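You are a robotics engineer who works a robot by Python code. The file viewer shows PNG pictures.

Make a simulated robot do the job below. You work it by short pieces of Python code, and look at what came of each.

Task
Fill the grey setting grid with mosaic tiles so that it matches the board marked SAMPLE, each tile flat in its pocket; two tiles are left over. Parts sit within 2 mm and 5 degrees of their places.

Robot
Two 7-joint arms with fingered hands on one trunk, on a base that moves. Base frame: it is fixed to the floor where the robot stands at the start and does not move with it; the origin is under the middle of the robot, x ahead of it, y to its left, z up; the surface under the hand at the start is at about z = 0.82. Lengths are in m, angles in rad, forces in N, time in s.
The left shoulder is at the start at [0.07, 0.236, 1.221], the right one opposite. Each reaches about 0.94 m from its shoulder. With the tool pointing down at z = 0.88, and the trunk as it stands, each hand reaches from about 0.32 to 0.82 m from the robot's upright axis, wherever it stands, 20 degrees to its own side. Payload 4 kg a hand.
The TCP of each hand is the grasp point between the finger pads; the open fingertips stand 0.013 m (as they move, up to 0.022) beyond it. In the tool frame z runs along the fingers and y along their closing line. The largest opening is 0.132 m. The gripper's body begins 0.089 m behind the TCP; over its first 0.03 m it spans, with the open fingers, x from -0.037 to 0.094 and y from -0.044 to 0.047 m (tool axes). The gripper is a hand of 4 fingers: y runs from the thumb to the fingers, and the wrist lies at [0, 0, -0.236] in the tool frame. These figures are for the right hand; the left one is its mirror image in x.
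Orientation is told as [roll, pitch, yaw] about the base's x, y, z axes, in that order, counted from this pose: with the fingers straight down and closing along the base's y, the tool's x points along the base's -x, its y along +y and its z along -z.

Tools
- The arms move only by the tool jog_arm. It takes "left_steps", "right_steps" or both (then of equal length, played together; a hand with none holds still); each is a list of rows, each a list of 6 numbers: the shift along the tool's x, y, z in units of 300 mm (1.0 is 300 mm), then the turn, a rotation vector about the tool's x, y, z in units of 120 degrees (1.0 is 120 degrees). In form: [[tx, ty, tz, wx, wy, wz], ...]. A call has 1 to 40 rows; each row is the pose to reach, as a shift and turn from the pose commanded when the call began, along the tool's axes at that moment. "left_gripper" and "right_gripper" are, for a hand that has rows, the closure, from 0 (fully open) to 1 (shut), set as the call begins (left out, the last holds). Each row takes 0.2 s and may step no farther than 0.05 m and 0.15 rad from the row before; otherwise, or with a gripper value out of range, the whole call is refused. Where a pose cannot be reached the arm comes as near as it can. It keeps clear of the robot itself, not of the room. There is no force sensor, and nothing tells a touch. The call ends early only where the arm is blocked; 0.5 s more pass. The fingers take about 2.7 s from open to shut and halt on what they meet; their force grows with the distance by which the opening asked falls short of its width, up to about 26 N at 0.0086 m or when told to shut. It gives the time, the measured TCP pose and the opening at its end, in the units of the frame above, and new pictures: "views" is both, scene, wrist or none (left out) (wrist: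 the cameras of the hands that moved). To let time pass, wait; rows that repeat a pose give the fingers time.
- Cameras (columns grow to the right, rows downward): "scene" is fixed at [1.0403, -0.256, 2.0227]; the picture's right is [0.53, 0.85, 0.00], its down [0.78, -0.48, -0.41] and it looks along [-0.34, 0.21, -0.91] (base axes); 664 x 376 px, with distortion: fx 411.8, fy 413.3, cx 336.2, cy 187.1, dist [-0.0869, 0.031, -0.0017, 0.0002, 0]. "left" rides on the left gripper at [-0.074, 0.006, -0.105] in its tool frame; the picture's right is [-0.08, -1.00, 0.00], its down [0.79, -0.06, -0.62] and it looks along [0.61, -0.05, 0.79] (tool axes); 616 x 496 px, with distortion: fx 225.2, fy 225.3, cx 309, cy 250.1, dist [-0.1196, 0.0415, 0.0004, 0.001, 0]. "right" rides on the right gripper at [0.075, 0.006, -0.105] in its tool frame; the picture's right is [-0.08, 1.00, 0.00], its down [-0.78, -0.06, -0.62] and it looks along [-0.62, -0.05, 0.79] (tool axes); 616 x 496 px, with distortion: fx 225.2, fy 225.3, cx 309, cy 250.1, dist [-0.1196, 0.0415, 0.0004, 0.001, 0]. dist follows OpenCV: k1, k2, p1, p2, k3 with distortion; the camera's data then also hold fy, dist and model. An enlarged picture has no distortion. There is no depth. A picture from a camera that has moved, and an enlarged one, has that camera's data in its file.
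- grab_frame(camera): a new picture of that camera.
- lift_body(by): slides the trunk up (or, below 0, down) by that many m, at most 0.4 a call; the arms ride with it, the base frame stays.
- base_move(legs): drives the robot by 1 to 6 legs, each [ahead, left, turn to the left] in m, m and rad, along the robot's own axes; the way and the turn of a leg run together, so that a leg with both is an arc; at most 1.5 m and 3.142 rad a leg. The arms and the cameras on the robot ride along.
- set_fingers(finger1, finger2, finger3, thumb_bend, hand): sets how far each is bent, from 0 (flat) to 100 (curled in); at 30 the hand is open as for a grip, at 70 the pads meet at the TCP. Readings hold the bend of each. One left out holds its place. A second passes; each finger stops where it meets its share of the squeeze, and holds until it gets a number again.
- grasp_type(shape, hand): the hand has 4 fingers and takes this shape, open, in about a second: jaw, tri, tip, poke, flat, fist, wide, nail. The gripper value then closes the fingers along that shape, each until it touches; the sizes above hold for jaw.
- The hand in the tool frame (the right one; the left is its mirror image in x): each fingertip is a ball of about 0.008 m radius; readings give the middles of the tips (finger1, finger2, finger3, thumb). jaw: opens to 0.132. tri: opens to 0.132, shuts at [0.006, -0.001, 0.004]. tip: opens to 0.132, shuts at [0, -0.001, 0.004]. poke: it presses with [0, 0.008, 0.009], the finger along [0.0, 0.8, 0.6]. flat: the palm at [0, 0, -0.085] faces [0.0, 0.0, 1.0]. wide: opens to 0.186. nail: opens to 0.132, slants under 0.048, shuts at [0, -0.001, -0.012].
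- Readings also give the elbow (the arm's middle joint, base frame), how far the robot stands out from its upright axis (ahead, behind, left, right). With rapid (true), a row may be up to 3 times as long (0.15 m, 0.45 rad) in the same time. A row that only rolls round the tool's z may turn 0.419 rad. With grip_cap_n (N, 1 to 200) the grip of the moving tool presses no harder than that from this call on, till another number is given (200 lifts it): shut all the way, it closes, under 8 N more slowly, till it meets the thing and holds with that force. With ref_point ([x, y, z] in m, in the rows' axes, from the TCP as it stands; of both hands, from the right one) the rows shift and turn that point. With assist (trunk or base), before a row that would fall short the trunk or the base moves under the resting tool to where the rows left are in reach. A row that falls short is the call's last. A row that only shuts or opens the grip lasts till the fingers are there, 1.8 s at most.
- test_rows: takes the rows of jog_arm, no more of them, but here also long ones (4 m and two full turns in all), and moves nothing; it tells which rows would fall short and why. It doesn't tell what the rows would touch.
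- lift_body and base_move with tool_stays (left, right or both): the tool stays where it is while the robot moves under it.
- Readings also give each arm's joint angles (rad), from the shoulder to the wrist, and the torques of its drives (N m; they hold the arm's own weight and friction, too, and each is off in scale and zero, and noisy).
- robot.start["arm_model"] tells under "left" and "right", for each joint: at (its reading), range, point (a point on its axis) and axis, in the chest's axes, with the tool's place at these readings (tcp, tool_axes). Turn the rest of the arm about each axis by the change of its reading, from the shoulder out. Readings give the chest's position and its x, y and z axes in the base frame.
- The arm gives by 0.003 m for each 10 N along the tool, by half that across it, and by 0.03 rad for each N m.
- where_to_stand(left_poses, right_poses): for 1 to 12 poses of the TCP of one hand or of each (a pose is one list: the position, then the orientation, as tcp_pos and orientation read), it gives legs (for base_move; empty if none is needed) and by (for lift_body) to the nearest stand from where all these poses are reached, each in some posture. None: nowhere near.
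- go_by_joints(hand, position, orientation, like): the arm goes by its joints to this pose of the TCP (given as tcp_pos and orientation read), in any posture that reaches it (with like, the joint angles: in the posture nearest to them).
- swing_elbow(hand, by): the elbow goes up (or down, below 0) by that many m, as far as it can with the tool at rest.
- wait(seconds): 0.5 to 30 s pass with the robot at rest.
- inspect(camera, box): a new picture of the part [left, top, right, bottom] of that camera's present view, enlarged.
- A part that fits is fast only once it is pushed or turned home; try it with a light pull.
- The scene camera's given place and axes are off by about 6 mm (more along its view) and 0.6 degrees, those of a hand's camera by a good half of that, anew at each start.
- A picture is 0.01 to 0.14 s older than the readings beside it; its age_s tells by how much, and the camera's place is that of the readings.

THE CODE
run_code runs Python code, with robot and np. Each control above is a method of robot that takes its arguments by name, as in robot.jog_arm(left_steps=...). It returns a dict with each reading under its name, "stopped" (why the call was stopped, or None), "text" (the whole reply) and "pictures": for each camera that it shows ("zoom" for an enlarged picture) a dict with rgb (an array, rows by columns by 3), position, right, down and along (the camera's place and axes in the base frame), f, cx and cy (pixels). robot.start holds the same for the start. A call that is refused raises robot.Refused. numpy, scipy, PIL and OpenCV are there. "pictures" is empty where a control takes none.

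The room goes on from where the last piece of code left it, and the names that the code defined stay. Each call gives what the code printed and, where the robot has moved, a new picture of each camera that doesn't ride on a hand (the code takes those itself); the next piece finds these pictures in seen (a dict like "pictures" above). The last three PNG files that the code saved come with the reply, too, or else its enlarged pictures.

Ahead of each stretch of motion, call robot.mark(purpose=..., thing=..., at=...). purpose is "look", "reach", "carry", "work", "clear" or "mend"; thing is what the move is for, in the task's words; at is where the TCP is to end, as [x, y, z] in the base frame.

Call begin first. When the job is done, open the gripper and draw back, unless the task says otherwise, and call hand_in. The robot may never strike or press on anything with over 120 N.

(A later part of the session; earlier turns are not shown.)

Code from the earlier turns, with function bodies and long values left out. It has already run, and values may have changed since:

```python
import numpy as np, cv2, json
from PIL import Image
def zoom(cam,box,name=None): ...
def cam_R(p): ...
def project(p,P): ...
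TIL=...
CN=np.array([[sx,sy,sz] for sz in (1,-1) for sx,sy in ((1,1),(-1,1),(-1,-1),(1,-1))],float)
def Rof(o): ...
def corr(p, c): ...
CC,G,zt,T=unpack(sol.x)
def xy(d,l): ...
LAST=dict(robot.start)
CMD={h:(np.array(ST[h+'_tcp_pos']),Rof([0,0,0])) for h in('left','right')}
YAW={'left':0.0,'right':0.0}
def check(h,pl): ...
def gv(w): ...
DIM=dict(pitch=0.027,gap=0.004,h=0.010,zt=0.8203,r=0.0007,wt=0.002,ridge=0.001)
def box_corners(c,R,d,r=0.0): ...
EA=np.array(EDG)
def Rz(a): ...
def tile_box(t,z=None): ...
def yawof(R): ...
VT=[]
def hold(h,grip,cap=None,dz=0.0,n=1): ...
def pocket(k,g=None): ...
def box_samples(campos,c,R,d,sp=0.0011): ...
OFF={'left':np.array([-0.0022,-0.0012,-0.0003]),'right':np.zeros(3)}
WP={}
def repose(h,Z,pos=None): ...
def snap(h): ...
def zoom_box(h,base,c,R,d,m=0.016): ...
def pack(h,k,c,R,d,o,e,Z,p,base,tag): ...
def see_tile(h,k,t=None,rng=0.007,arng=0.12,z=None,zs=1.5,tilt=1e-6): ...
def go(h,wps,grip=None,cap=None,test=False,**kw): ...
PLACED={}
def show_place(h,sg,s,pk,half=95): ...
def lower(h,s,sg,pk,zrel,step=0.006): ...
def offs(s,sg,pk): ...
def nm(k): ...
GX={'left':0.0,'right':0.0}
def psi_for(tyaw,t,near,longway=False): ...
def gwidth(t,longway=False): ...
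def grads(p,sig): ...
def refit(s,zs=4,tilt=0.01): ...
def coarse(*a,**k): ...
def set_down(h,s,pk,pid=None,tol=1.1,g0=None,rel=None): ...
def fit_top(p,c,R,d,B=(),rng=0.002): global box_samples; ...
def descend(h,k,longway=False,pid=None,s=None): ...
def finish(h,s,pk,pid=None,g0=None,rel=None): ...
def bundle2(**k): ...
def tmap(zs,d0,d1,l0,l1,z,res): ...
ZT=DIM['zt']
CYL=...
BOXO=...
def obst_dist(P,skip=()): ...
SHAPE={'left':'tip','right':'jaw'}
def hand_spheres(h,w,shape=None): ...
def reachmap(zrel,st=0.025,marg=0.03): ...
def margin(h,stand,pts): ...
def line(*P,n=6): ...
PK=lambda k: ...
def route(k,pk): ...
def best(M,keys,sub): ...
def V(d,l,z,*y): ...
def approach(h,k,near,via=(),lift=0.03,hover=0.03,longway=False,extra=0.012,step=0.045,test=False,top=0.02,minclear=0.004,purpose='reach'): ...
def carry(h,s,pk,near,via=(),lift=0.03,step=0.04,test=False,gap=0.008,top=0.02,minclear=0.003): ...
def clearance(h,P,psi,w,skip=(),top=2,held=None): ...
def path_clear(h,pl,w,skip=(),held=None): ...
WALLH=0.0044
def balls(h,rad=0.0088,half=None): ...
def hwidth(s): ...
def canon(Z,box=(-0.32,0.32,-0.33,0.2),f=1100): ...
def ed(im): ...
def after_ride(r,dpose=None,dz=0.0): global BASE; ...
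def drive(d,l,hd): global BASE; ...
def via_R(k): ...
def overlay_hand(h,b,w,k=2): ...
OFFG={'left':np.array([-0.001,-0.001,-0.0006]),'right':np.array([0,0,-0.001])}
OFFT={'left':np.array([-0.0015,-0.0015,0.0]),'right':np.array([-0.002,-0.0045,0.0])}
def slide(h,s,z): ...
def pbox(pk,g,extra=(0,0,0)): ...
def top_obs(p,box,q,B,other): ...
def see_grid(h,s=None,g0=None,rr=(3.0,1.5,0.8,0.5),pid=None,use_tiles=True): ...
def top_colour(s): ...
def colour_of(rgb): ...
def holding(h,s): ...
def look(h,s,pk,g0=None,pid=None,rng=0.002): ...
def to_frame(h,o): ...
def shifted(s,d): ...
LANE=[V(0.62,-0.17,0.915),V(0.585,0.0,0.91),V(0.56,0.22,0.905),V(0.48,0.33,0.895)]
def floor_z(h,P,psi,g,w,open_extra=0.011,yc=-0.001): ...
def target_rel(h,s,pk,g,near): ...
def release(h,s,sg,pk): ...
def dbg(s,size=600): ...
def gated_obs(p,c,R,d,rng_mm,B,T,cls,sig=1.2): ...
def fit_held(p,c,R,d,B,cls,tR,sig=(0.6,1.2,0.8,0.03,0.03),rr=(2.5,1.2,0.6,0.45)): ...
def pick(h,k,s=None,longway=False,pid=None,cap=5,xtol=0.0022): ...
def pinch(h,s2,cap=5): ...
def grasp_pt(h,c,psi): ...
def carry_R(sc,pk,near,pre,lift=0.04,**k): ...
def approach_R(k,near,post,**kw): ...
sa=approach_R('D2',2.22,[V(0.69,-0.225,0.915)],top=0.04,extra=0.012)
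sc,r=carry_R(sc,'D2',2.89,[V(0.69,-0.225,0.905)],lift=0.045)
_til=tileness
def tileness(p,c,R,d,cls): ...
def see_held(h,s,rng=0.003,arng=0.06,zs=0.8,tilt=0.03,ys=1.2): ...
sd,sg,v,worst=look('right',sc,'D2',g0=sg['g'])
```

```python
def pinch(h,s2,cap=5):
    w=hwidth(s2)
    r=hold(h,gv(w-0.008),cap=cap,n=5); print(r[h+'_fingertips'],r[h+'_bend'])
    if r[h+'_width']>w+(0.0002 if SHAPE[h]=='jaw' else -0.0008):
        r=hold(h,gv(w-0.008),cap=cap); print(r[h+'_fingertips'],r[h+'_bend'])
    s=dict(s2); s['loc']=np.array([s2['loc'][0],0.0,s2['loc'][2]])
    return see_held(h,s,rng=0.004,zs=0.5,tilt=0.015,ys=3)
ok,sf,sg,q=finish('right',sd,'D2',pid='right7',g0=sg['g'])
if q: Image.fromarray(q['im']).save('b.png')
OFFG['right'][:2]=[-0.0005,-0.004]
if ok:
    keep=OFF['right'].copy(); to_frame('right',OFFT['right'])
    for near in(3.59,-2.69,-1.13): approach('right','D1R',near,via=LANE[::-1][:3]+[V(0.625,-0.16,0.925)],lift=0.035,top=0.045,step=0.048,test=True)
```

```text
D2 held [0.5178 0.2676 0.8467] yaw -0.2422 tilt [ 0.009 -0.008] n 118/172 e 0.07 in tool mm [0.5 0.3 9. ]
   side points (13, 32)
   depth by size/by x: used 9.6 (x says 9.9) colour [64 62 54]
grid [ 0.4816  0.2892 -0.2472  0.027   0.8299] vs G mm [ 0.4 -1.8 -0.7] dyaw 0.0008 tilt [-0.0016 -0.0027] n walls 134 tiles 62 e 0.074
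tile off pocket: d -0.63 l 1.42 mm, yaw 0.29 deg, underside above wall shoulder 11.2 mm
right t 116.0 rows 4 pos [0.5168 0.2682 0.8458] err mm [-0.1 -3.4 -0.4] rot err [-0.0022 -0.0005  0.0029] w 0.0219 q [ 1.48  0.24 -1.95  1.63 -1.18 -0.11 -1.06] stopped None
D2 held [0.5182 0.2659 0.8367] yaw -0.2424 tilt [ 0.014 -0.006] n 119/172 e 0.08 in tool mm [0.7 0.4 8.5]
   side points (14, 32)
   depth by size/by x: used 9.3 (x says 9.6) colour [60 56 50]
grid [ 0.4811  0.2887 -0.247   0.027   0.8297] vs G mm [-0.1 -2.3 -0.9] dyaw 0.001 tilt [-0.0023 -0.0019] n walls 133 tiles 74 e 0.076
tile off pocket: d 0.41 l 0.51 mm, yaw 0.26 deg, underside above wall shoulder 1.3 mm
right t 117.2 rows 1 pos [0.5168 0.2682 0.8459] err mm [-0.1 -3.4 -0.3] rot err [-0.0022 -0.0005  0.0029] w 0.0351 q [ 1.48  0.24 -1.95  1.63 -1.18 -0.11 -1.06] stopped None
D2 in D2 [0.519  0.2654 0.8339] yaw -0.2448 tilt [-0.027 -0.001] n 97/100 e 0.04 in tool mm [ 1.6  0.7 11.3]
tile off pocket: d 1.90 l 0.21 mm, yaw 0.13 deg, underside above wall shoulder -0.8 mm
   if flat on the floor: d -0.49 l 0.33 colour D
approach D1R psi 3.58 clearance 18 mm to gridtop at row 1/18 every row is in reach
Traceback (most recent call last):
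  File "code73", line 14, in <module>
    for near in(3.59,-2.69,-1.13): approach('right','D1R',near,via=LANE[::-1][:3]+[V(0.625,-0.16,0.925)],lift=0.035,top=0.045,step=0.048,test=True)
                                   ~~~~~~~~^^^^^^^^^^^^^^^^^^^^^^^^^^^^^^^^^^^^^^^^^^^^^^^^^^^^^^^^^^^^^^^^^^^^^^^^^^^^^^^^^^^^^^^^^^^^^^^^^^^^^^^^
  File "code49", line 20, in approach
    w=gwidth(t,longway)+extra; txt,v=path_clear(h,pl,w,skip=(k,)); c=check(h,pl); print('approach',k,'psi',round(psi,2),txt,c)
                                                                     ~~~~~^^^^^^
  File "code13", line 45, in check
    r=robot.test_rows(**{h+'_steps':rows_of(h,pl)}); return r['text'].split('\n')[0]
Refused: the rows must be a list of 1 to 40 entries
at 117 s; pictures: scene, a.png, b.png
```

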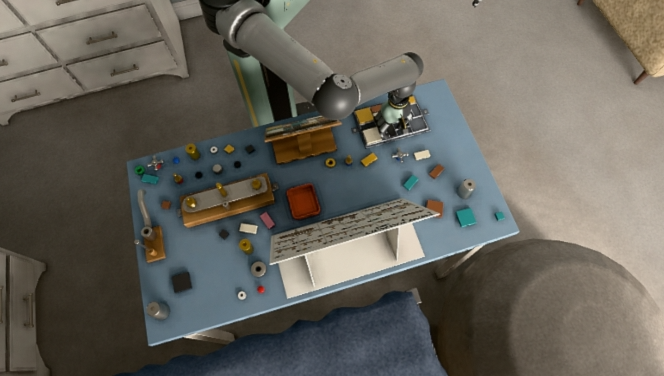

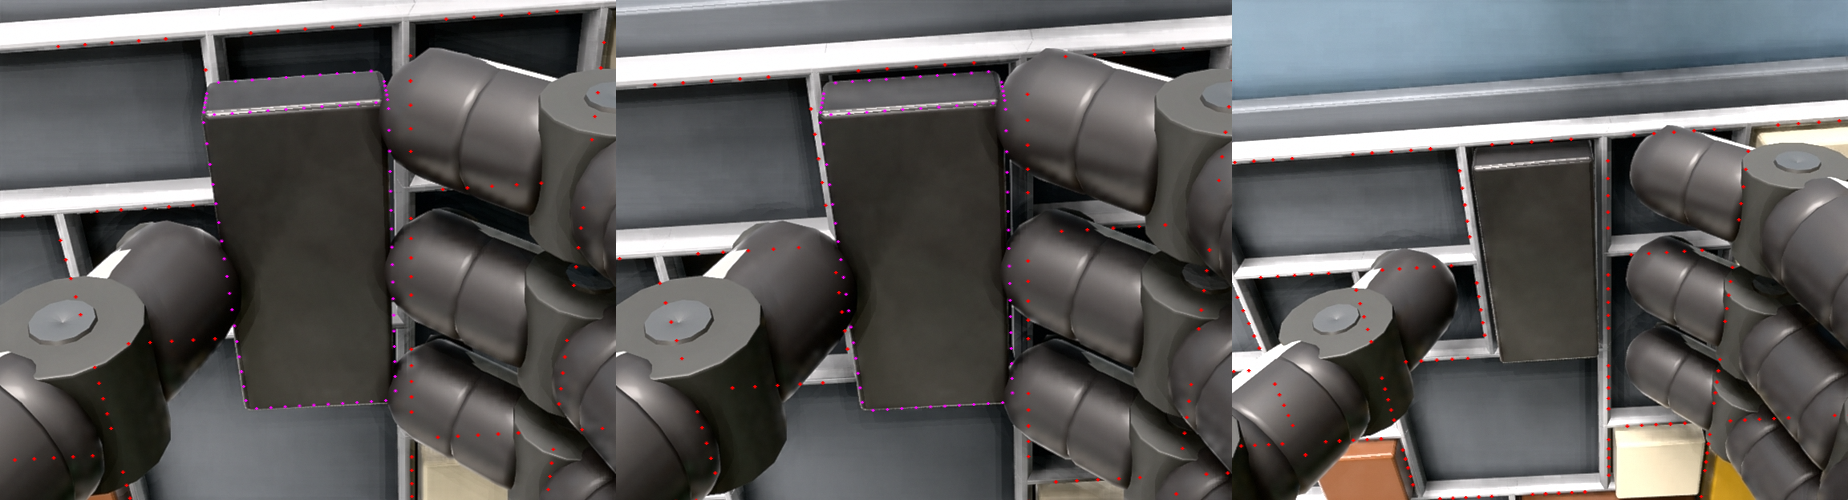

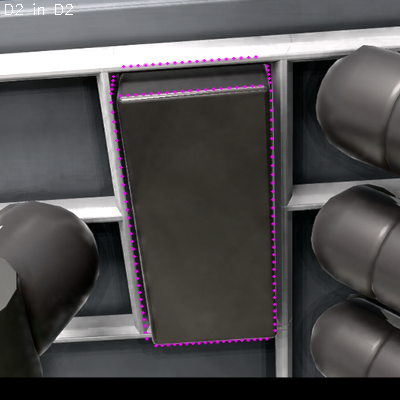

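```python
def fit_top(p,c,R,d,B=(),cls='B',tR=None,sig=(0.8,0.8,1.2,0.04,0.02)):
    global box_samples
    keep=box_samples
    def bs(campos,c,R,d,sp=0.0011):
        S=keep(campos,c,R,d,sp); return S[S[:,0]<4]
    box_samples=bs
    try:
        c,R,o,e=fit_held(p,c,R,d,B,cls,np.eye(3),sig=sig,rr=(1.1,0.6,0.4) if cls=='D' else (1.8,1.0,0.5)); return c,R,o,e,0
    finally: box_samples=keep
def verify(h,sg,pk):
    base=snap(h); g=sg['g']; c,R,d=pbox(pk,g); Z=zoom_box(h,base,c,R,d); p=corr(Z,CC[h])
    c,R,o,e,_=fit_top(p,c,R,d,balls(h),pk[0]); q=pack(h,pk,c,R,d,o,e,Z,p,base,'in '+pk); v,a=offs(q,sg,pk)
    q2=slide(h,q,q['loc'][2]+(c[2]-(g[4]-WALLH+DIM['h']/2))); v2=Rz(-g[2])@(q2['c']-pocket(pk,g))
    PLACED[pk]=(float(np.clip(v2[0],-.0009,.0009)),float(np.clip(v2[1],-.0009,.0009)),float(np.clip(a,-0.03,0.03)))
    print('   if flat on the floor: d %.2f l %.2f'%(v2[0]*1e3,v2[1]*1e3),'colour',colour_of(top_colour(q))); q['im']=dbg(q,500)
    return q
def release(h,s,sg,pk):
    w=hwidth(s); robot.mark(purpose='clear',thing=nm(s['k']),at=[float(a) for a in WP[h][0]+[0,0,0.03]])
    hold(h,gv(w+0.012)); q=verify(h,sg,pk)
    if h=='left': OFFG[h][:2]=OFF[h][:2]-(sg['g']-G)[:2]
    return q,show_place(h,sg,None,pk,70 if max(q['d'])<0.03 else 100)
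to_frame('right',keep)
q=verify('right',sg,'D2'); Image.fromarray(q['im']).save('a.png')
to_frame('right',OFFT['right'])
pl=approach('right','D1R',3.59,via=LANE[::-1][:3]+[V(0.625,-0.16,0.925)],lift=0.035,top=0.045,step=0.048,test=True)
for da in(0,0.05,0.1,0.15):
    p_,y_=pl[-1]; print(da,check('right',pl+[(p_-[0,0,0.015],y_+da),(p_-[0,0,0.031],y_+da)]))
```

```text
D2 in D2 [0.5177 0.2657 0.832 ] yaw -0.2346 tilt [-0.008 -0.001] n 116/136 e 0.05 in tool mm [ 0.3  0.7 13.2]
tile off pocket: d 0.58 l 0.18 mm, yaw 0.71 deg, underside above wall shoulder -2.6 mm
   if flat on the floor: d -0.62 l 0.24 colour D
approach D1R psi 3.58 clearance 18 mm to gridtop at row 1/18 every row is in reach
0 every row is in reach
0.05 every row is in reach
0.1 every row is in reach
0.15 every row is in reach
at 117 s; pictures: scene, a.png
```

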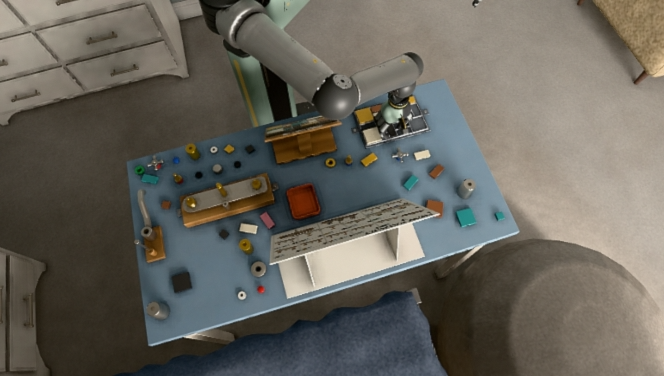

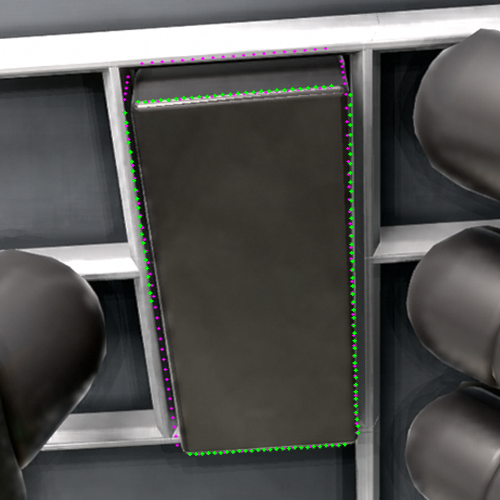

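```python
sa=approach_R('D1R',3.59,[V(0.625,-0.16,0.925)],nlane=3,top=0.045,extra=0.012)
print(clearance('right',grasp_pt('right',tile_box(TIL['D1R'])[0],YAW['right']),YAW['right'],0.035,skip=('D1R',),top=3))
```

```text
approach D1R psi 3.58 clearance 18 mm to gridtop at row 1/18 every row is in reach
right t 123.3 rows 18 pos [ 0.5545 -0.3656  0.8632] err mm [ 0.7 -3.1  0.6] rot err [ 0.0014  0.004  -0.005 ] w 0.0355 q [ 0.08  1.93 -1.08  1.85 -0.55  0.12 -3.01] stopped None
D1R lying [ 0.549  -0.3671  0.8247] yaw -1.1437 tilt [0. 0.] n 105/105 e 0.1 in tool mm [-2.4 -1.  37.8]
[(0.014523973171393444, 'faucet'), (0.016892180258569603, 'tube'), (0.022365811575214917, 'C2R')]
at 123 s; pictures: scene, a.png, b.png
```

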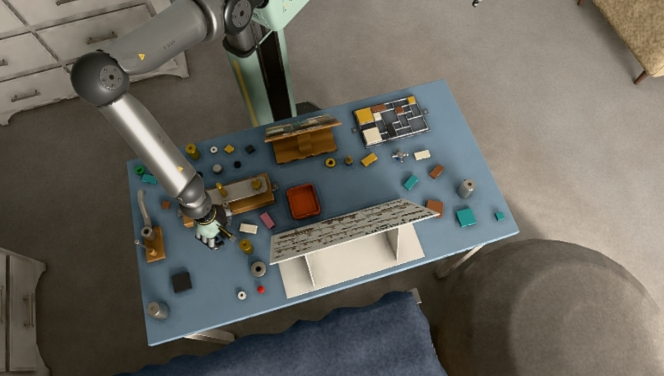

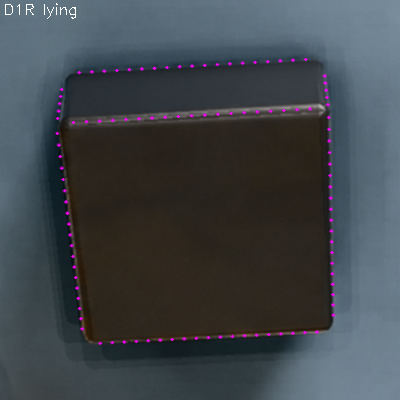

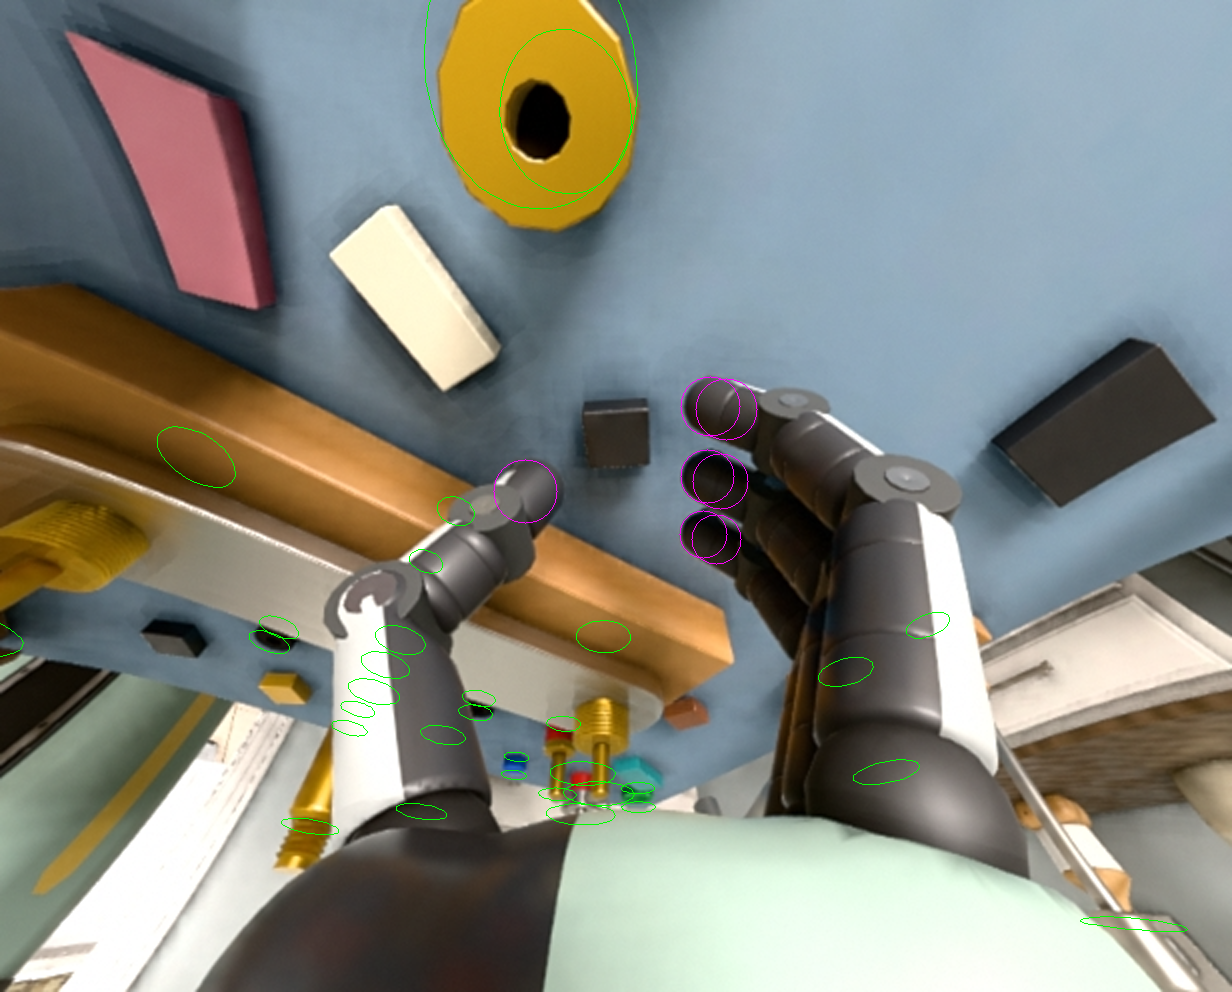

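```python
print(LAST['right_elbow'])
sc=pick('right','D1R',s=sa,pid=None,cap=5)
s=shifted(sc,to_frame('right',OFFG['right']))
for near in(4.46,2.89,1.32): carry('right',s,'D1b',near,via=[V(0.625,-0.17,0.92)]+LANE[1:],lift=0.06,test=True)
sc=s
```

```text
[0.3913, -0.3861, 1.4161]
right t 124.7 rows 5 pos [ 0.5505 -0.3676  0.834 ] err mm [-1.1 -3.9  1.6] rot err [-0.0012  0.005   0.0008] w 0.0357 q [ 0.02  1.86 -1.06  1.8  -0.51  0.09 -3.01] stopped None
[[0.0225, 0.0249, 0.0054], [-0.0002, 0.0248, 0.0051], [-0.0236, 0.0243, 0.005], [0.0002, -0.0268, 0.0033]] [4.75, 22.66, 4.02, 0.06, 0.24, -0.08, 0.01]
D1R lying [ 0.5514 -0.3659  0.8244] yaw -1.1494 tilt [0. 0.] n 103/105 e 0.13 in tool mm [ 2.6 -1.3  8. ]
adjust
right t 125.2 rows 1 pos [ 0.551  -0.3683  0.8346] err mm [-2.9 -5.8  2.2] rot err [-0.003   0.0041 -0.0012] w 0.0339 q [ 0.02  1.86 -1.05  1.79 -0.52  0.09 -3.01] stopped None
D1R lying [ 0.5525 -0.3652  0.8241] yaw -1.1505 tilt [0. 0.] n 104/105 e 0.12 in tool mm [ 1.4 -1.4  8.4]
right t 126.3 rows 5 pos [ 0.5531 -0.3659  0.8346] err mm [-0.8 -3.4  2.2] rot err [0.0006 0.0036 0.0008] w 0.02 q [ 0.02  1.85 -1.05  1.79 -0.52  0.09 -3.01] stopped None
[[0.0223, 0.0159, 0.0037], [0.0002, 0.0165, 0.0046], [-0.0235, 0.0158, 0.0056], [0.001, -0.0197, 0.0029]] [65.0, 64.0, 65.0, 64.0]
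D1R held [ 0.5512 -0.3681  0.8237] yaw -1.1544 tilt [ 0.016 -0.007] n 93/140 e 0.07 in tool mm [-1.   0.7  8.8]
   side points (8, 9)
carry D1R psi 4.48 release 5.8 mm over the shoulder; clearance 19 mm to gridtop at row 21/23 every row is in reach
carry D1R psi 2.91 release 6.0 mm over the shoulder; clearance 19 mm to gridtop at row 21/23 every row is in reach
carry D1R psi 1.34 release 5.8 mm over the shoulder; clearance 19 mm to gridtop at row 21/23 every row is in reach
at 126 s; pictures: scene, b.png
```

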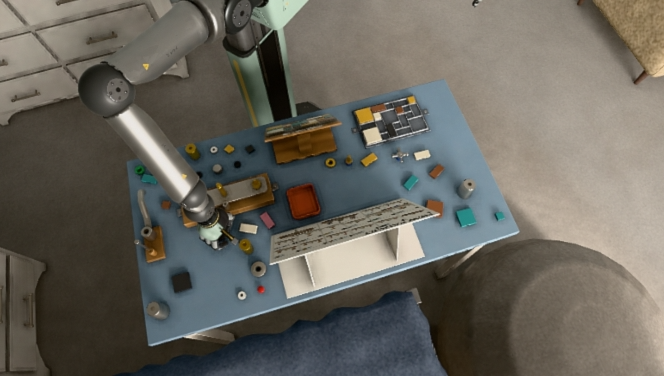

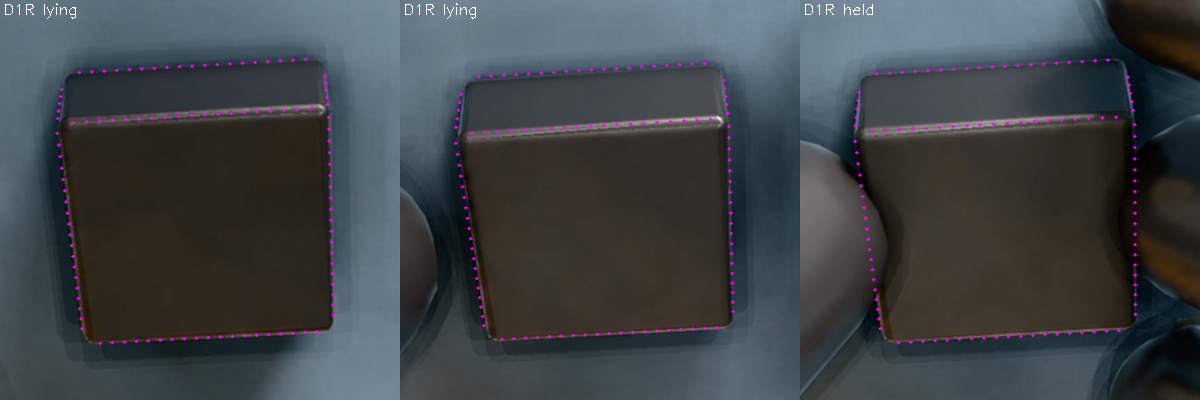

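```python
carry('right',sc,'D1b',2.9,via=[V(0.625,-0.17,0.92)]+LANE[1:],lift=0.06)
print(LAST['right_fingertips'])
sd,sg,v,worst=look('right',sc,'D1b'); Image.fromarray(np.hstack([show_place('right',sg,sd,'D1b',70),dbg(sd,500)])).save('a.png')
```

```text
carry D1R psi 2.91 release 6.0 mm over the shoulder; clearance 19 mm to gridtop at row 21/23 every row is in reach
right t 132.7 rows 24 pos [0.4731 0.3636 0.8587] err mm [-0.3 -3.9 -0.7] rot err [ 0.0022 -0.0036 -0.    ] w 0.0199 q [ 1.48 -0.05 -1.91  1.39 -1.22 -0.04 -1.01] stopped None
[[0.0225, 0.0152, 0.0037], [0.0002, 0.0177, 0.0067], [-0.0229, 0.0147, 0.0044], [-0.0006, -0.0174, 0.0027]]
D1R held [0.4715 0.3625 0.8483] yaw -1.8081 tilt [-0.014 -0.034] n 100/140 e 0.07 in tool mm [-1.1  1.4 10.1]
   side points (11, 12)
   depth by size/by x: used 10.0 (x says 10.0) colour [56 51 45]
grid [ 0.4804  0.289  -0.2484  0.027   0.8306] vs G mm [-0.8 -2.1  0. ] dyaw -0.0004 tilt [ 0.0009 -0.0031] n walls 155 tiles 110 e 0.053
tile off pocket: d 0.35 l 1.49 mm, yaw 0.64 deg, underside above wall shoulder 12.8 mm
at 133 s; pictures: scene, a.png
```

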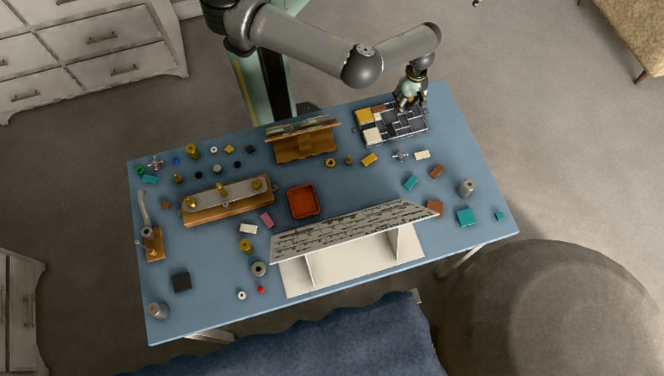

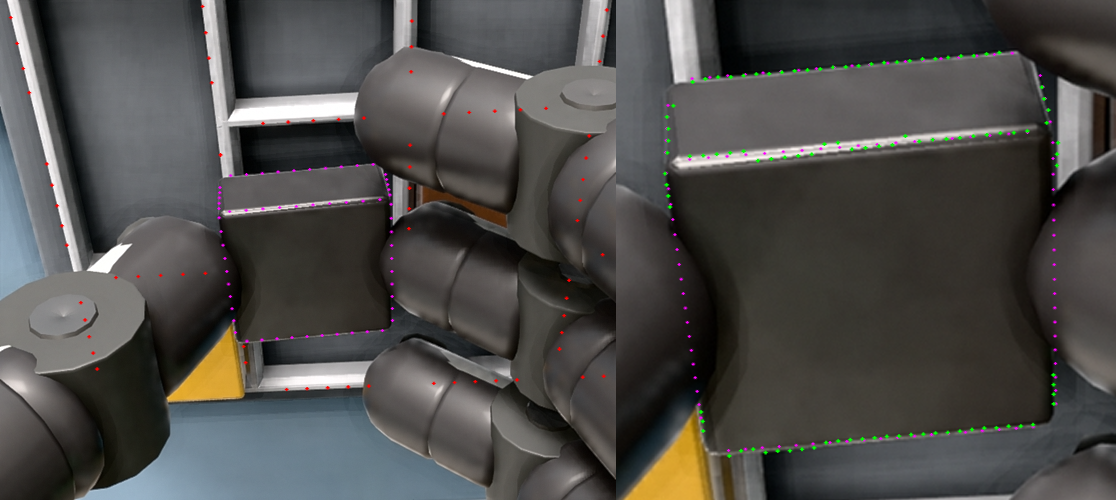

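```python
ok,sf,sg,q=finish('right',sd,'D1b',pid='right8',g0=sg['g'])
if q: Image.fromarray(q['im']).save('b.png')
```

```text
D1R held [0.4716 0.3625 0.8484] yaw -1.8112 tilt [-0.029 -0.05 ] n 100/140 e 0.04 in tool mm [-1.   1.3 10. ]
   side points (11, 12)
   depth by size/by x: used 10.0 (x says 10.0) colour [55 49 43]
grid [ 0.4804  0.289  -0.2485  0.027   0.8305] vs G mm [-0.9 -2.  -0. ] dyaw -0.0005 tilt [ 0.001 -0.003] n walls 153 tiles 106 e 0.058
tile off pocket: d 0.38 l 1.55 mm, yaw 0.47 deg, underside above wall shoulder 12.9 mm
right t 133.5 rows 3 pos [0.4715 0.3618 0.8512] err mm [-1.1 -4.3 -0.2] rot err [-0.0066  0.0027  0.0001] w 0.0199 q [ 1.46 -0.05 -1.92  1.37 -1.22 -0.04 -1.01] stopped None
D1R held [0.4711 0.3611 0.8411] yaw -1.8054 tilt [-0.014 -0.039] n 100/140 e 0.07 in tool mm [-0.8  1.2  9.3]
   side points (11, 12)
   depth by size/by x: used 9.6 (x says 9.8) colour [58 56 50]
grid [ 0.4811  0.2897 -0.2482  0.027   0.8303] vs G mm [-0.1 -1.3 -0.2] dyaw -0.0002 tilt [ 0.0012 -0.0042] n walls 173 tiles 101 e 0.058
tile off pocket: d -0.45 l -0.88 mm, yaw 0.78 deg, underside above wall shoulder 5.5 mm
right t 135.0 rows 1 pos [0.4716 0.3618 0.8514] err mm [-1.  -4.3  0. ] rot err [-0.0066  0.0027  0.0001] w 0.0346 q [ 1.46 -0.05 -1.92  1.37 -1.22 -0.04 -1.01] stopped None
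D1b in D1b [0.4716 0.3623 0.8319] yaw -0.2454 tilt [0.022 0.001] n 101/104 e 0.03 in tool mm [-0.5 -0.2 18.5]
tile off pocket: d 0.01 l 0.43 mm, yaw 0.16 deg, underside above wall shoulder -3.4 mm
   if flat on the floor: d -0.65 l 0.47 colour D
at 135 s; pictures: scene, a.png, b.png
```

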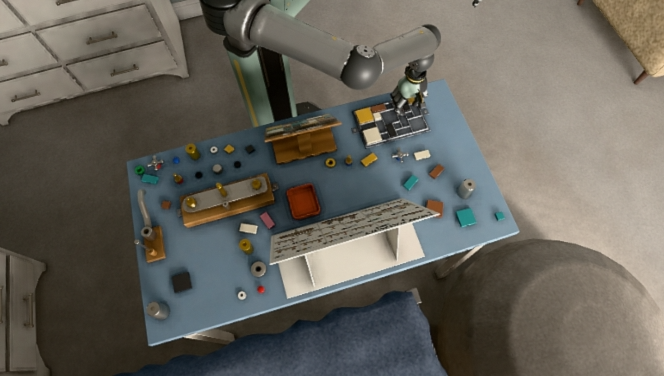

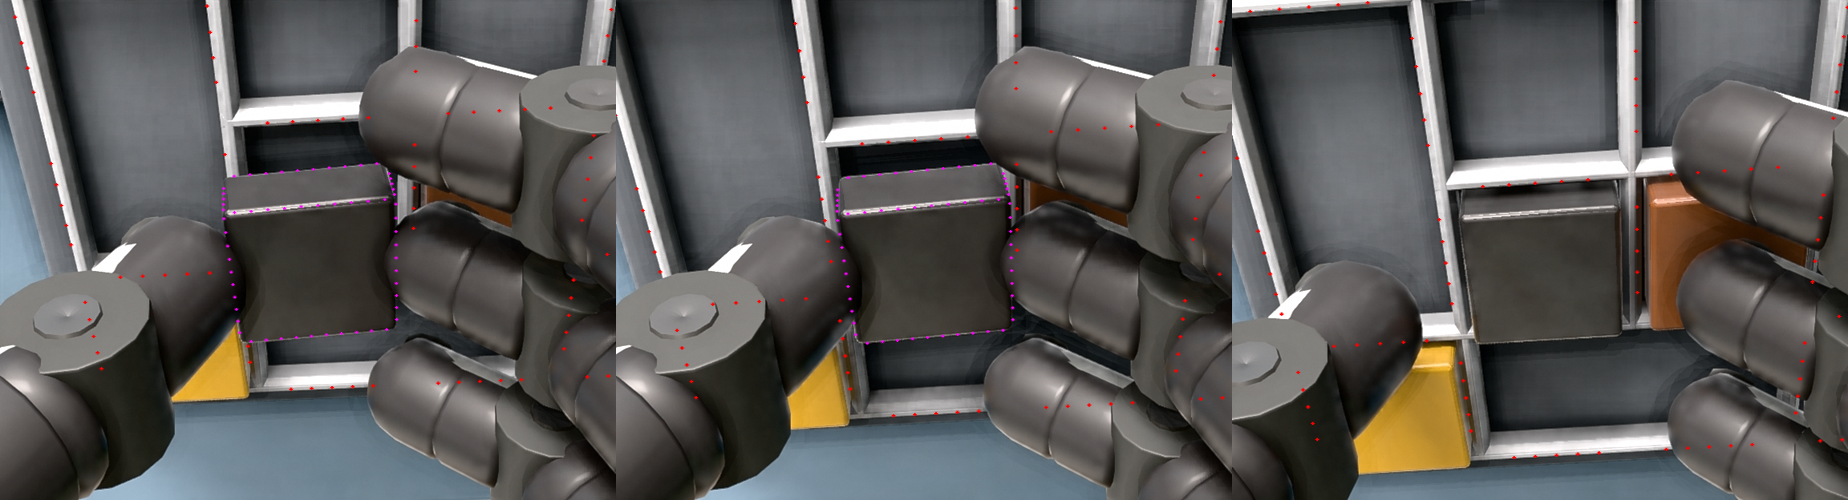

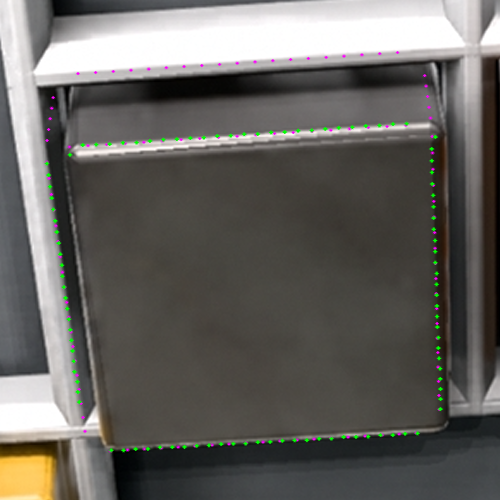

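```python
PLACED['D1b']=(-0.0005,-0.0006,0.0); PLACED['D2']=(-0.0005,-0.0002,0.0)
b=sa['base']; im=cv2.resize(b['rgb'],None,fx=2,fy=2,interpolation=cv2.INTER_CUBIC)
def draw_obox(im,b,box,k=2):
    a,b_,c,e,z0,z1=box
    for z in(z0,z1):
        for (d0,l0),(d1,l1) in(((a,c),(b_,c)),((b_,c),(b_,e)),((b_,e),(a,e)),((a,e),(a,c))):
            X,Y=xy(np.linspace(d0,d1,40),np.linspace(l0,l1,40)); P=np.stack([X,Y,0*X+ZT+z],1); q=(P-b['position'])@cam_R(b); m=(q[:,2]>0.01)&(np.hypot(q[:,0],q[:,1])/np.maximum(q[:,2],1e-6)<1.9)
            if m.sum()>1: cv2.polylines(im,[np.round(project(b,P[m])*k+(k-1)/2).astype(np.int32)],False,(0,255,0),1)
draw_obox(im,b,BOXO['faucet'])
for k in('C2R','P2'):
    for q in project(b,box_corners(*tile_box(TIL[k]))): cv2.circle(im,tuple(np.round(q*2+0.5).astype(int)),3,(255,0,255),-1)
Image.fromarray(im[:800]).save('a.png')
t=TIL['C2R']
for p0 in(2.46,-0.68):
  for off in(-0.15,0,0.08,0.13,0.18,0.25):
    for dx in(0,0.002):
        psi=psi_for(t[2],t,p0,True)+off; P=grasp_pt('right',tile_box(t)[0],psi)+Rof([0,0,psi])@[dx,0,0]
        print(p0,off,dx,[(k,round(v*1e3,1)) for v,k in clearance('right',P,psi,0.060,skip=('C2R',),top=3)])
```

```text
2.46 -0.15 0 [('faucet', -8.0), ('tube', 3.2), ('P2', 13.8)]
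2.46 -0.15 0.002 [('faucet', -6.4), ('tube', 4.7), ('P2', 15.3)]
2.46 0 0 [('faucet', -1.9), ('P2', 9.4), ('tube', 9.7)]
2.46 0 0.002 [('faucet', -0.1), ('P2', 10.7), ('tube', 11.6)]
2.46 0.08 0 [('faucet', 1.9), ('P2', 7.3), ('tube', 14.2)]
2.46 0.08 0.002 [('faucet', 3.8), ('P2', 8.5), ('tube', 16.2)]
2.46 0.13 0 [('faucet', 4.4), ('P2', 6.1), ('tube', 17.3)]
2.46 0.13 0.002 [('faucet', 6.3), ('P2', 7.2), ('tube', 19.2)]
2.46 0.18 0 [('P2', 5.1), ('faucet', 7.0), ('tube', 20.4)]
2.46 0.18 0.002 [('P2', 6.0), ('faucet', 8.9), ('tube', 22.4)]
2.46 0.25 0 [('P2', 3.7), ('faucet', 10.8), ('tube', 24.2)]
2.46 0.25 0.002 [('P2', 4.6), ('faucet', 12.8), ('tube', 26.2)]
-0.68 -0.15 0 [('P2', -4.3), ('sheet', 7.9), ('shbase', 13.0)]
-0.68 -0.15 0.002 [('P2', -5.2), ('sheet', 8.5), ('shbase', 13.0)]
-0.68 0 0 [('P2', -5.8), ('sheet', 5.9), ('shbase', 14.8)]
-0.68 0 0.002 [('P2', -7.1), ('sheet', 5.6), ('shbase', 14.3)]
-0.68 0.08 0 [('P2', -6.7), ('sheet', 3.8), ('shbase', 12.7)]
-0.68 0.08 0.002 [('P2', -7.8), ('sheet', 4.1), ('shbase', 12.3)]
-0.68 0.13 0 [('P2', -7.1), ('sheet', 3.4), ('shbase', 11.6)]
-0.68 0.13 0.002 [('P2', -7.9), ('sheet', 4.1), ('shbase', 11.5)]
-0.68 0.18 0 [('P2', -7.4), ('sheet', 3.7), ('shbase', 11.0)]
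-0.68 0.18 0.002 [('P2', -7.9), ('sheet', 4.7), ('shbase', 11.1)]
-0.68 0.25 0 [('P2', -7.6), ('sheet', 5.1), ('shbase', 10.9)]
-0.68 0.25 0.002 [('P2', -7.9), ('sheet', 6.5), ('shbase', 11.5)]
at 135 s; pictures: a.png
```

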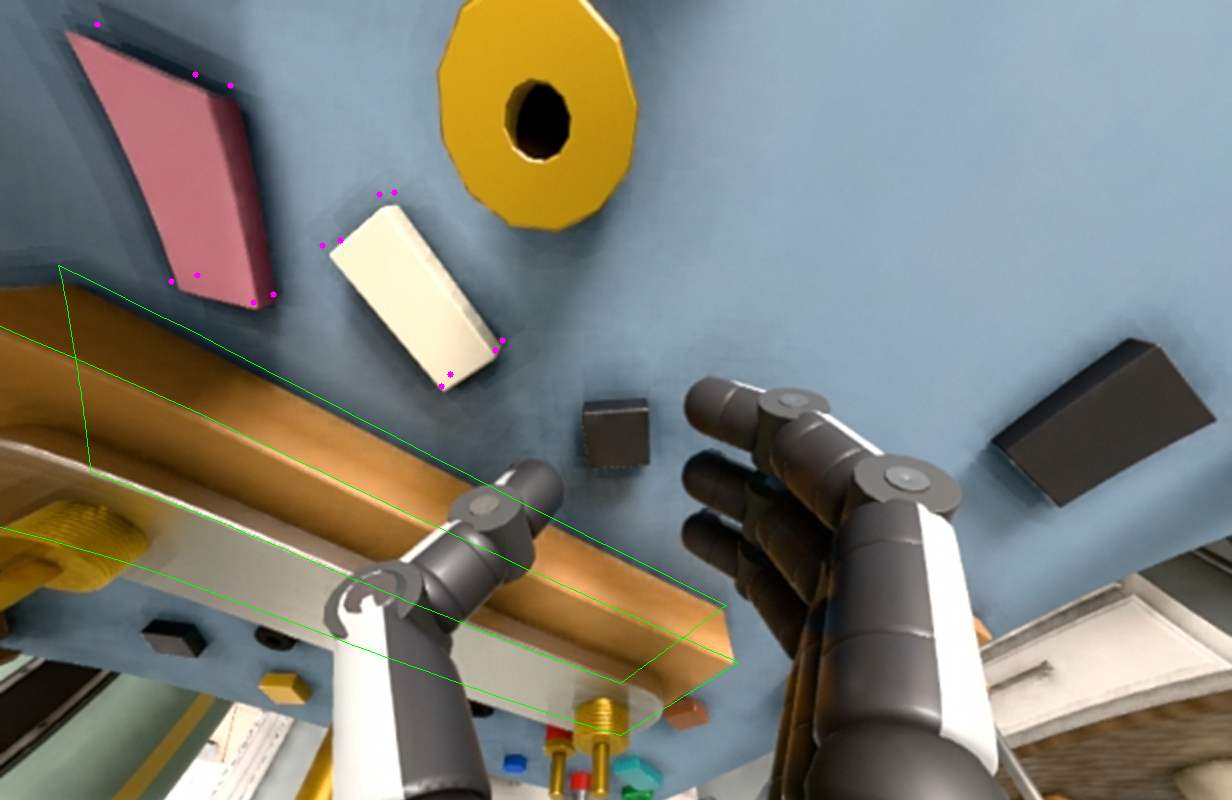

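```python
YOFF=[0.0]
def psi_for(tyaw,t,near,longway=False):
    per=np.pi/2 if t[3]==t[4] else np.pi; a=tyaw+(np.pi/2 if longway else 0)+YOFF[0]
    return a+per*np.round((near-a)/per)
_sg=see_grid
import types
def see_grid(h,s=None,g0=None,rr=(3.0,1.5,0.8,0.5),pid=None,use_tiles=True):
    global top_obs
    keep=top_obs
    dark=[pbox(k,G if g0 is None else g0)[0][:2] for k in PLACED if k[0]=='D']
    def to(p,box,q,B,other):
        if any(np.linalg.norm(box[0][:2]-c)<0.012 for c in dark): return None
        return keep(p,box,q,B,other)
    top_obs=to
    try: return _sg(h,s,g0,rr,pid,use_tiles)
    finally: top_obs=keep
OFFT['right']=np.array([-0.0008,-0.003,0.0]); OFFG['right'][:2]=[-0.0002,-0.003]
YOFF[0]=0.16; GX['right']=-0.001
sa=approach_R('C2R',2.6,[V(0.62,-0.10,0.92)],nlane=3,top=0.05,extra=0.010,longway=True,hover=0.034)
```

```text
approach C2R psi 2.62 clearance 18 mm to faucet at row 18/19 every row is in reach
right t 139.9 rows 19 pos [ 0.5748 -0.2936  0.8646] err mm [ 0.4 -2.  -2. ] rot err [-0.001  -0.0017  0.0006] w 0.0598 q [ 1.56  1.78 -2.01  1.89 -1.13 -0.13 -2.09] stopped None
C2R lying [ 0.5704 -0.2926  0.8267] yaw -2.2575 tilt [ 0. -0.] n 126/141 e 0.03 in tool mm [-3.8 -0.1 39.9]
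at 140 s; pictures: scene, a.png, b.png
```

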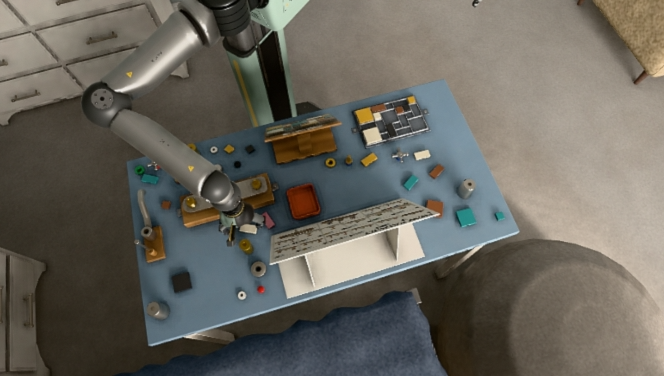

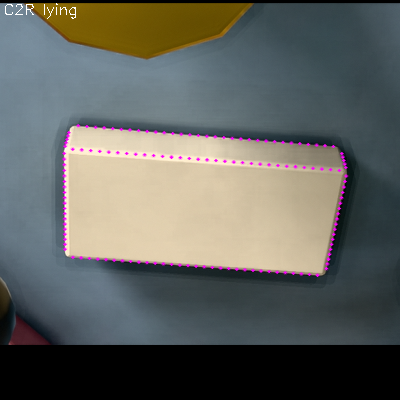

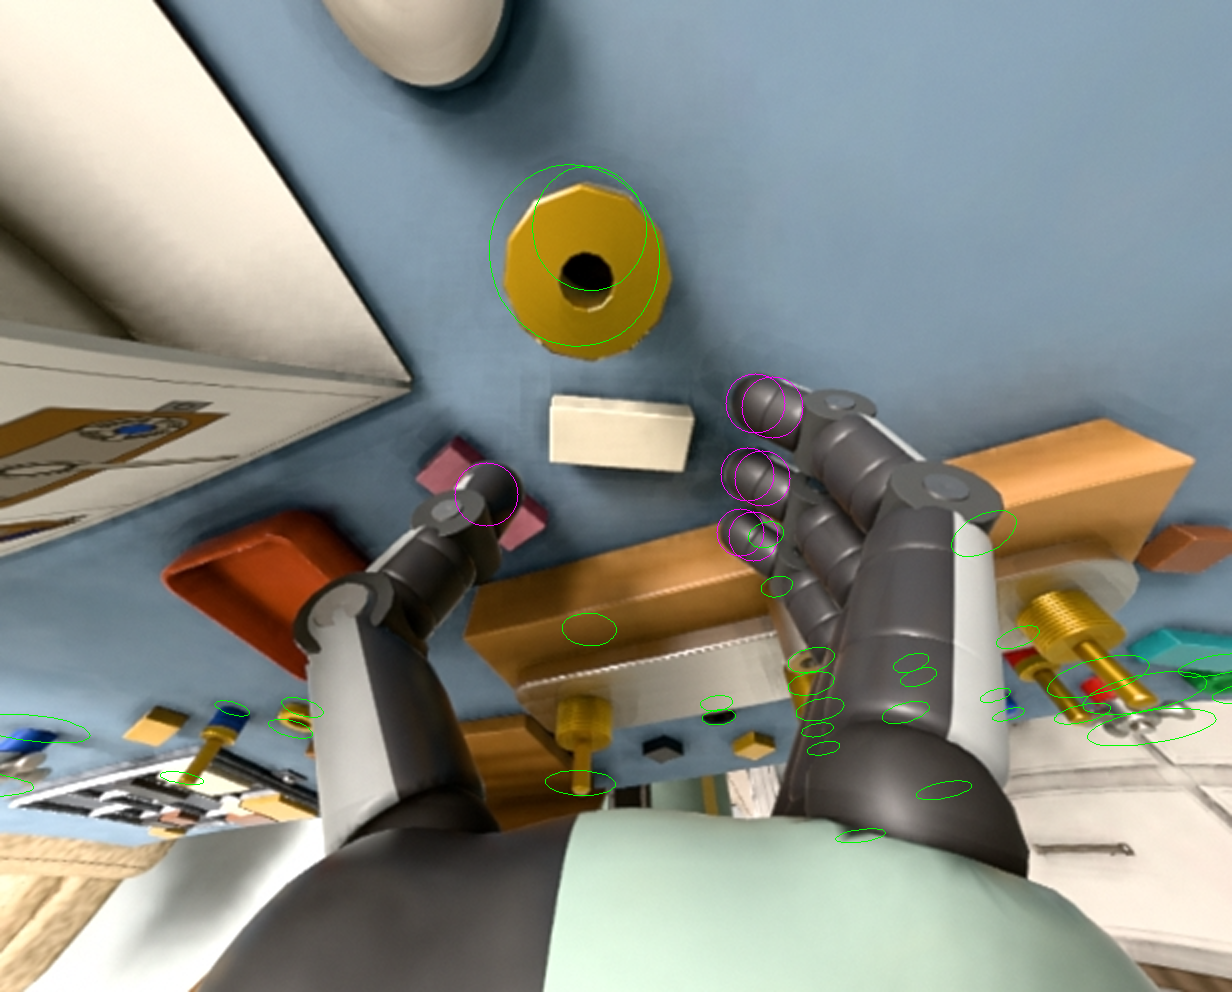

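```python
def descend(h,k,longway=False,pid=None,s=None):
    s=s or see_tile(h,k); t=TIL[k]
    assert s['e']<0.2 and len(s['o']['S'])>0.6*s['o']['n'],'poor fit'
    if pid: VT.append(dict(cam=h,p=repose(h,s['Z'],WP[h+'_read']),k=k,o=s['o'],pid=pid))
    ey=yawof(WP[h][1]@CMD[h][1].T)
    zr=DIM['zt']+DIM['h']/2+0.6*(WP[h][0][2]-WP[h+'_read'][2])
    zc=0.5*s['c'][2]+0.5*zr; v=s['c']-s['p']['position']; c=s['c']+v*(zc-s['c'][2])/v[2]
    psi=psi_for(yawof(s['R']),t,YAW[h],longway); P=grasp_pt(h,c,psi); psi-=ey*0.5
    go(h,[([P[0],P[1],P[2]+0.018],psi),(P,psi)],step=0.011,blend=0.005)
    s2=see_tile(h,k,t=list(c[:2])+[yawof(s['R'])]+t[3:],z=c[2]-DIM['h']/2,rng=0.004,arng=0.03,zs=1.0)
    return s,s2
sc=pick('right','C2R',s=sa,longway=True,pid='right9',cap=5)
print(yawof(sc['locR'])); Zb=zoom('right',[205,150,415,319],'a.png')
```

```text
right t 141.4 rows 5 pos [ 0.5707 -0.2939  0.8338] err mm [-0.6 -2.8 -0.1] rot err [-0.0041 -0.0011  0.0022] w 0.0599 q [ 1.5   1.74 -2.08  1.85 -1.01 -0.14 -2.09] stopped None
C2R lying [ 0.5715 -0.293   0.8251] yaw -2.2576 tilt [-0. -0.] n 111/141 e 0.02 in tool mm [ 0.3 -1.4  8.9]
right t 143.0 rows 5 pos [ 0.5706 -0.2949  0.8355] err mm [-0.7 -3.8  1.6] rot err [-0.0031  0.0006  0.0022] w 0.044 q [ 1.5   1.74 -2.08  1.85 -1.01 -0.14 -2.09] stopped None
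[[0.023, 0.0286, 0.0052], [0.0006, 0.0329, 0.0047], [-0.0233, 0.0276, 0.0053], [-0.0005, -0.031, 0.003]] [58.0, 55.0, 58.0, 57.0]
C2R held [ 0.5698 -0.297   0.8251] yaw -2.2351 tilt [-0.018  0.002] n 131/188 e 0.04 in tool mm [0.9 2.8 8.8]
   side points (12, 14)
1.7089545553394832
at 143 s; pictures: scene, b.png, a.png
```

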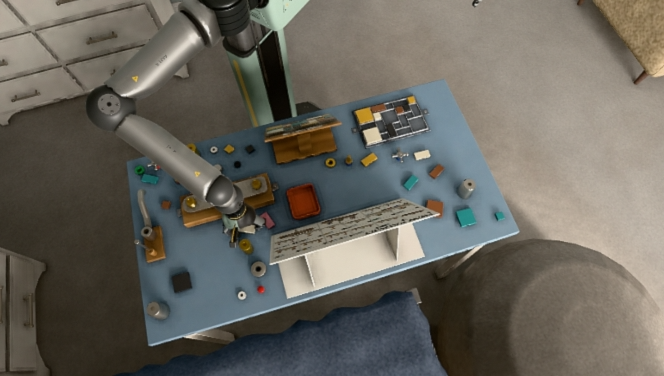

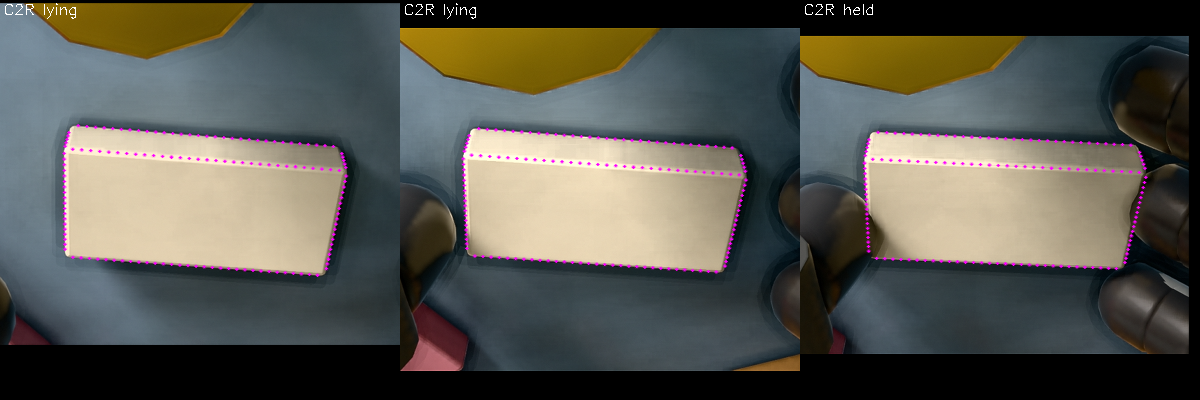

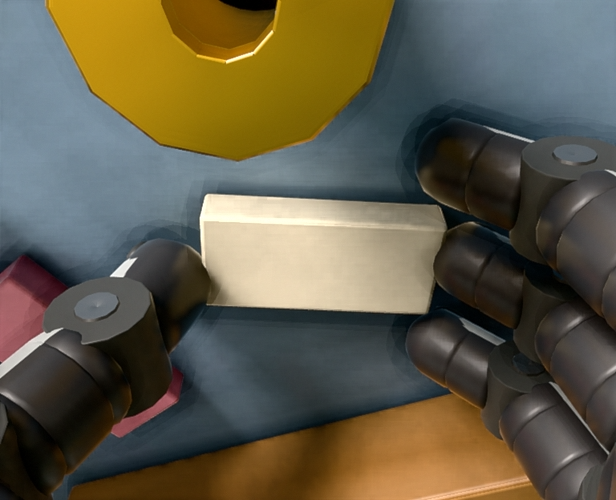

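```python
YOFF[0]=0; GX['right']=0.0
sc=shifted(sc,to_frame('right',OFFG['right']))
carry('right',sc,'C2a',3.0,via=[V(0.61,-0.08,0.915)]+LANE[1:],lift=0.075,minclear=0.002)
print(LAST['right_fingertips'])
sd,sg,v,worst=look('right',sc,'C2a',rng=0.004); Image.fromarray(np.hstack([show_place('right',sg,sd,'C2a',100),dbg(sd,500)])).save('a.png'); print(yawof(sd['locR']))
```

```text
carry C2R psi 3.03 release 5.9 mm over the shoulder; clearance 5 mm to faucet at row 0/22 every row is in reach
right t 148.6 rows 23 pos [0.4415 0.3575 0.8599] err mm [-0.3 -5.1  0.6] rot err [-0.0004 -0.004  -0.0001] w 0.044 q [ 1.48 -0.06 -1.93  1.47 -1.21 -0.07 -1.04] stopped None
[[0.0224, 0.0283, 0.005], [0.0006, 0.0329, 0.0047], [-0.0227, 0.0273, 0.0033], [-0.0005, -0.031, 0.003]]
C2R held [0.444  0.3573 0.8507] yaw -1.8175 tilt [ 0.025 -0.018] n 75/188 e 0.05 in tool mm [2.6 2.1 7.6]
   side points (15, 12)
   depth by size/by x: used 8.5 (x says 10.2) colour [254 236 201]
grid [ 0.4803  0.2915 -0.2494  0.027   0.83  ] vs G mm [-1.   0.5 -0.6] dyaw -0.0014 tilt [ 0.0012 -0.0033] n walls 151 tiles 60 e 0.076
tile off pocket: d 1.98 l 0.66 mm, yaw 0.16 deg, underside above wall shoulder 14.8 mm
1.7062269074016099
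at 149 s; pictures: scene, a.png
```

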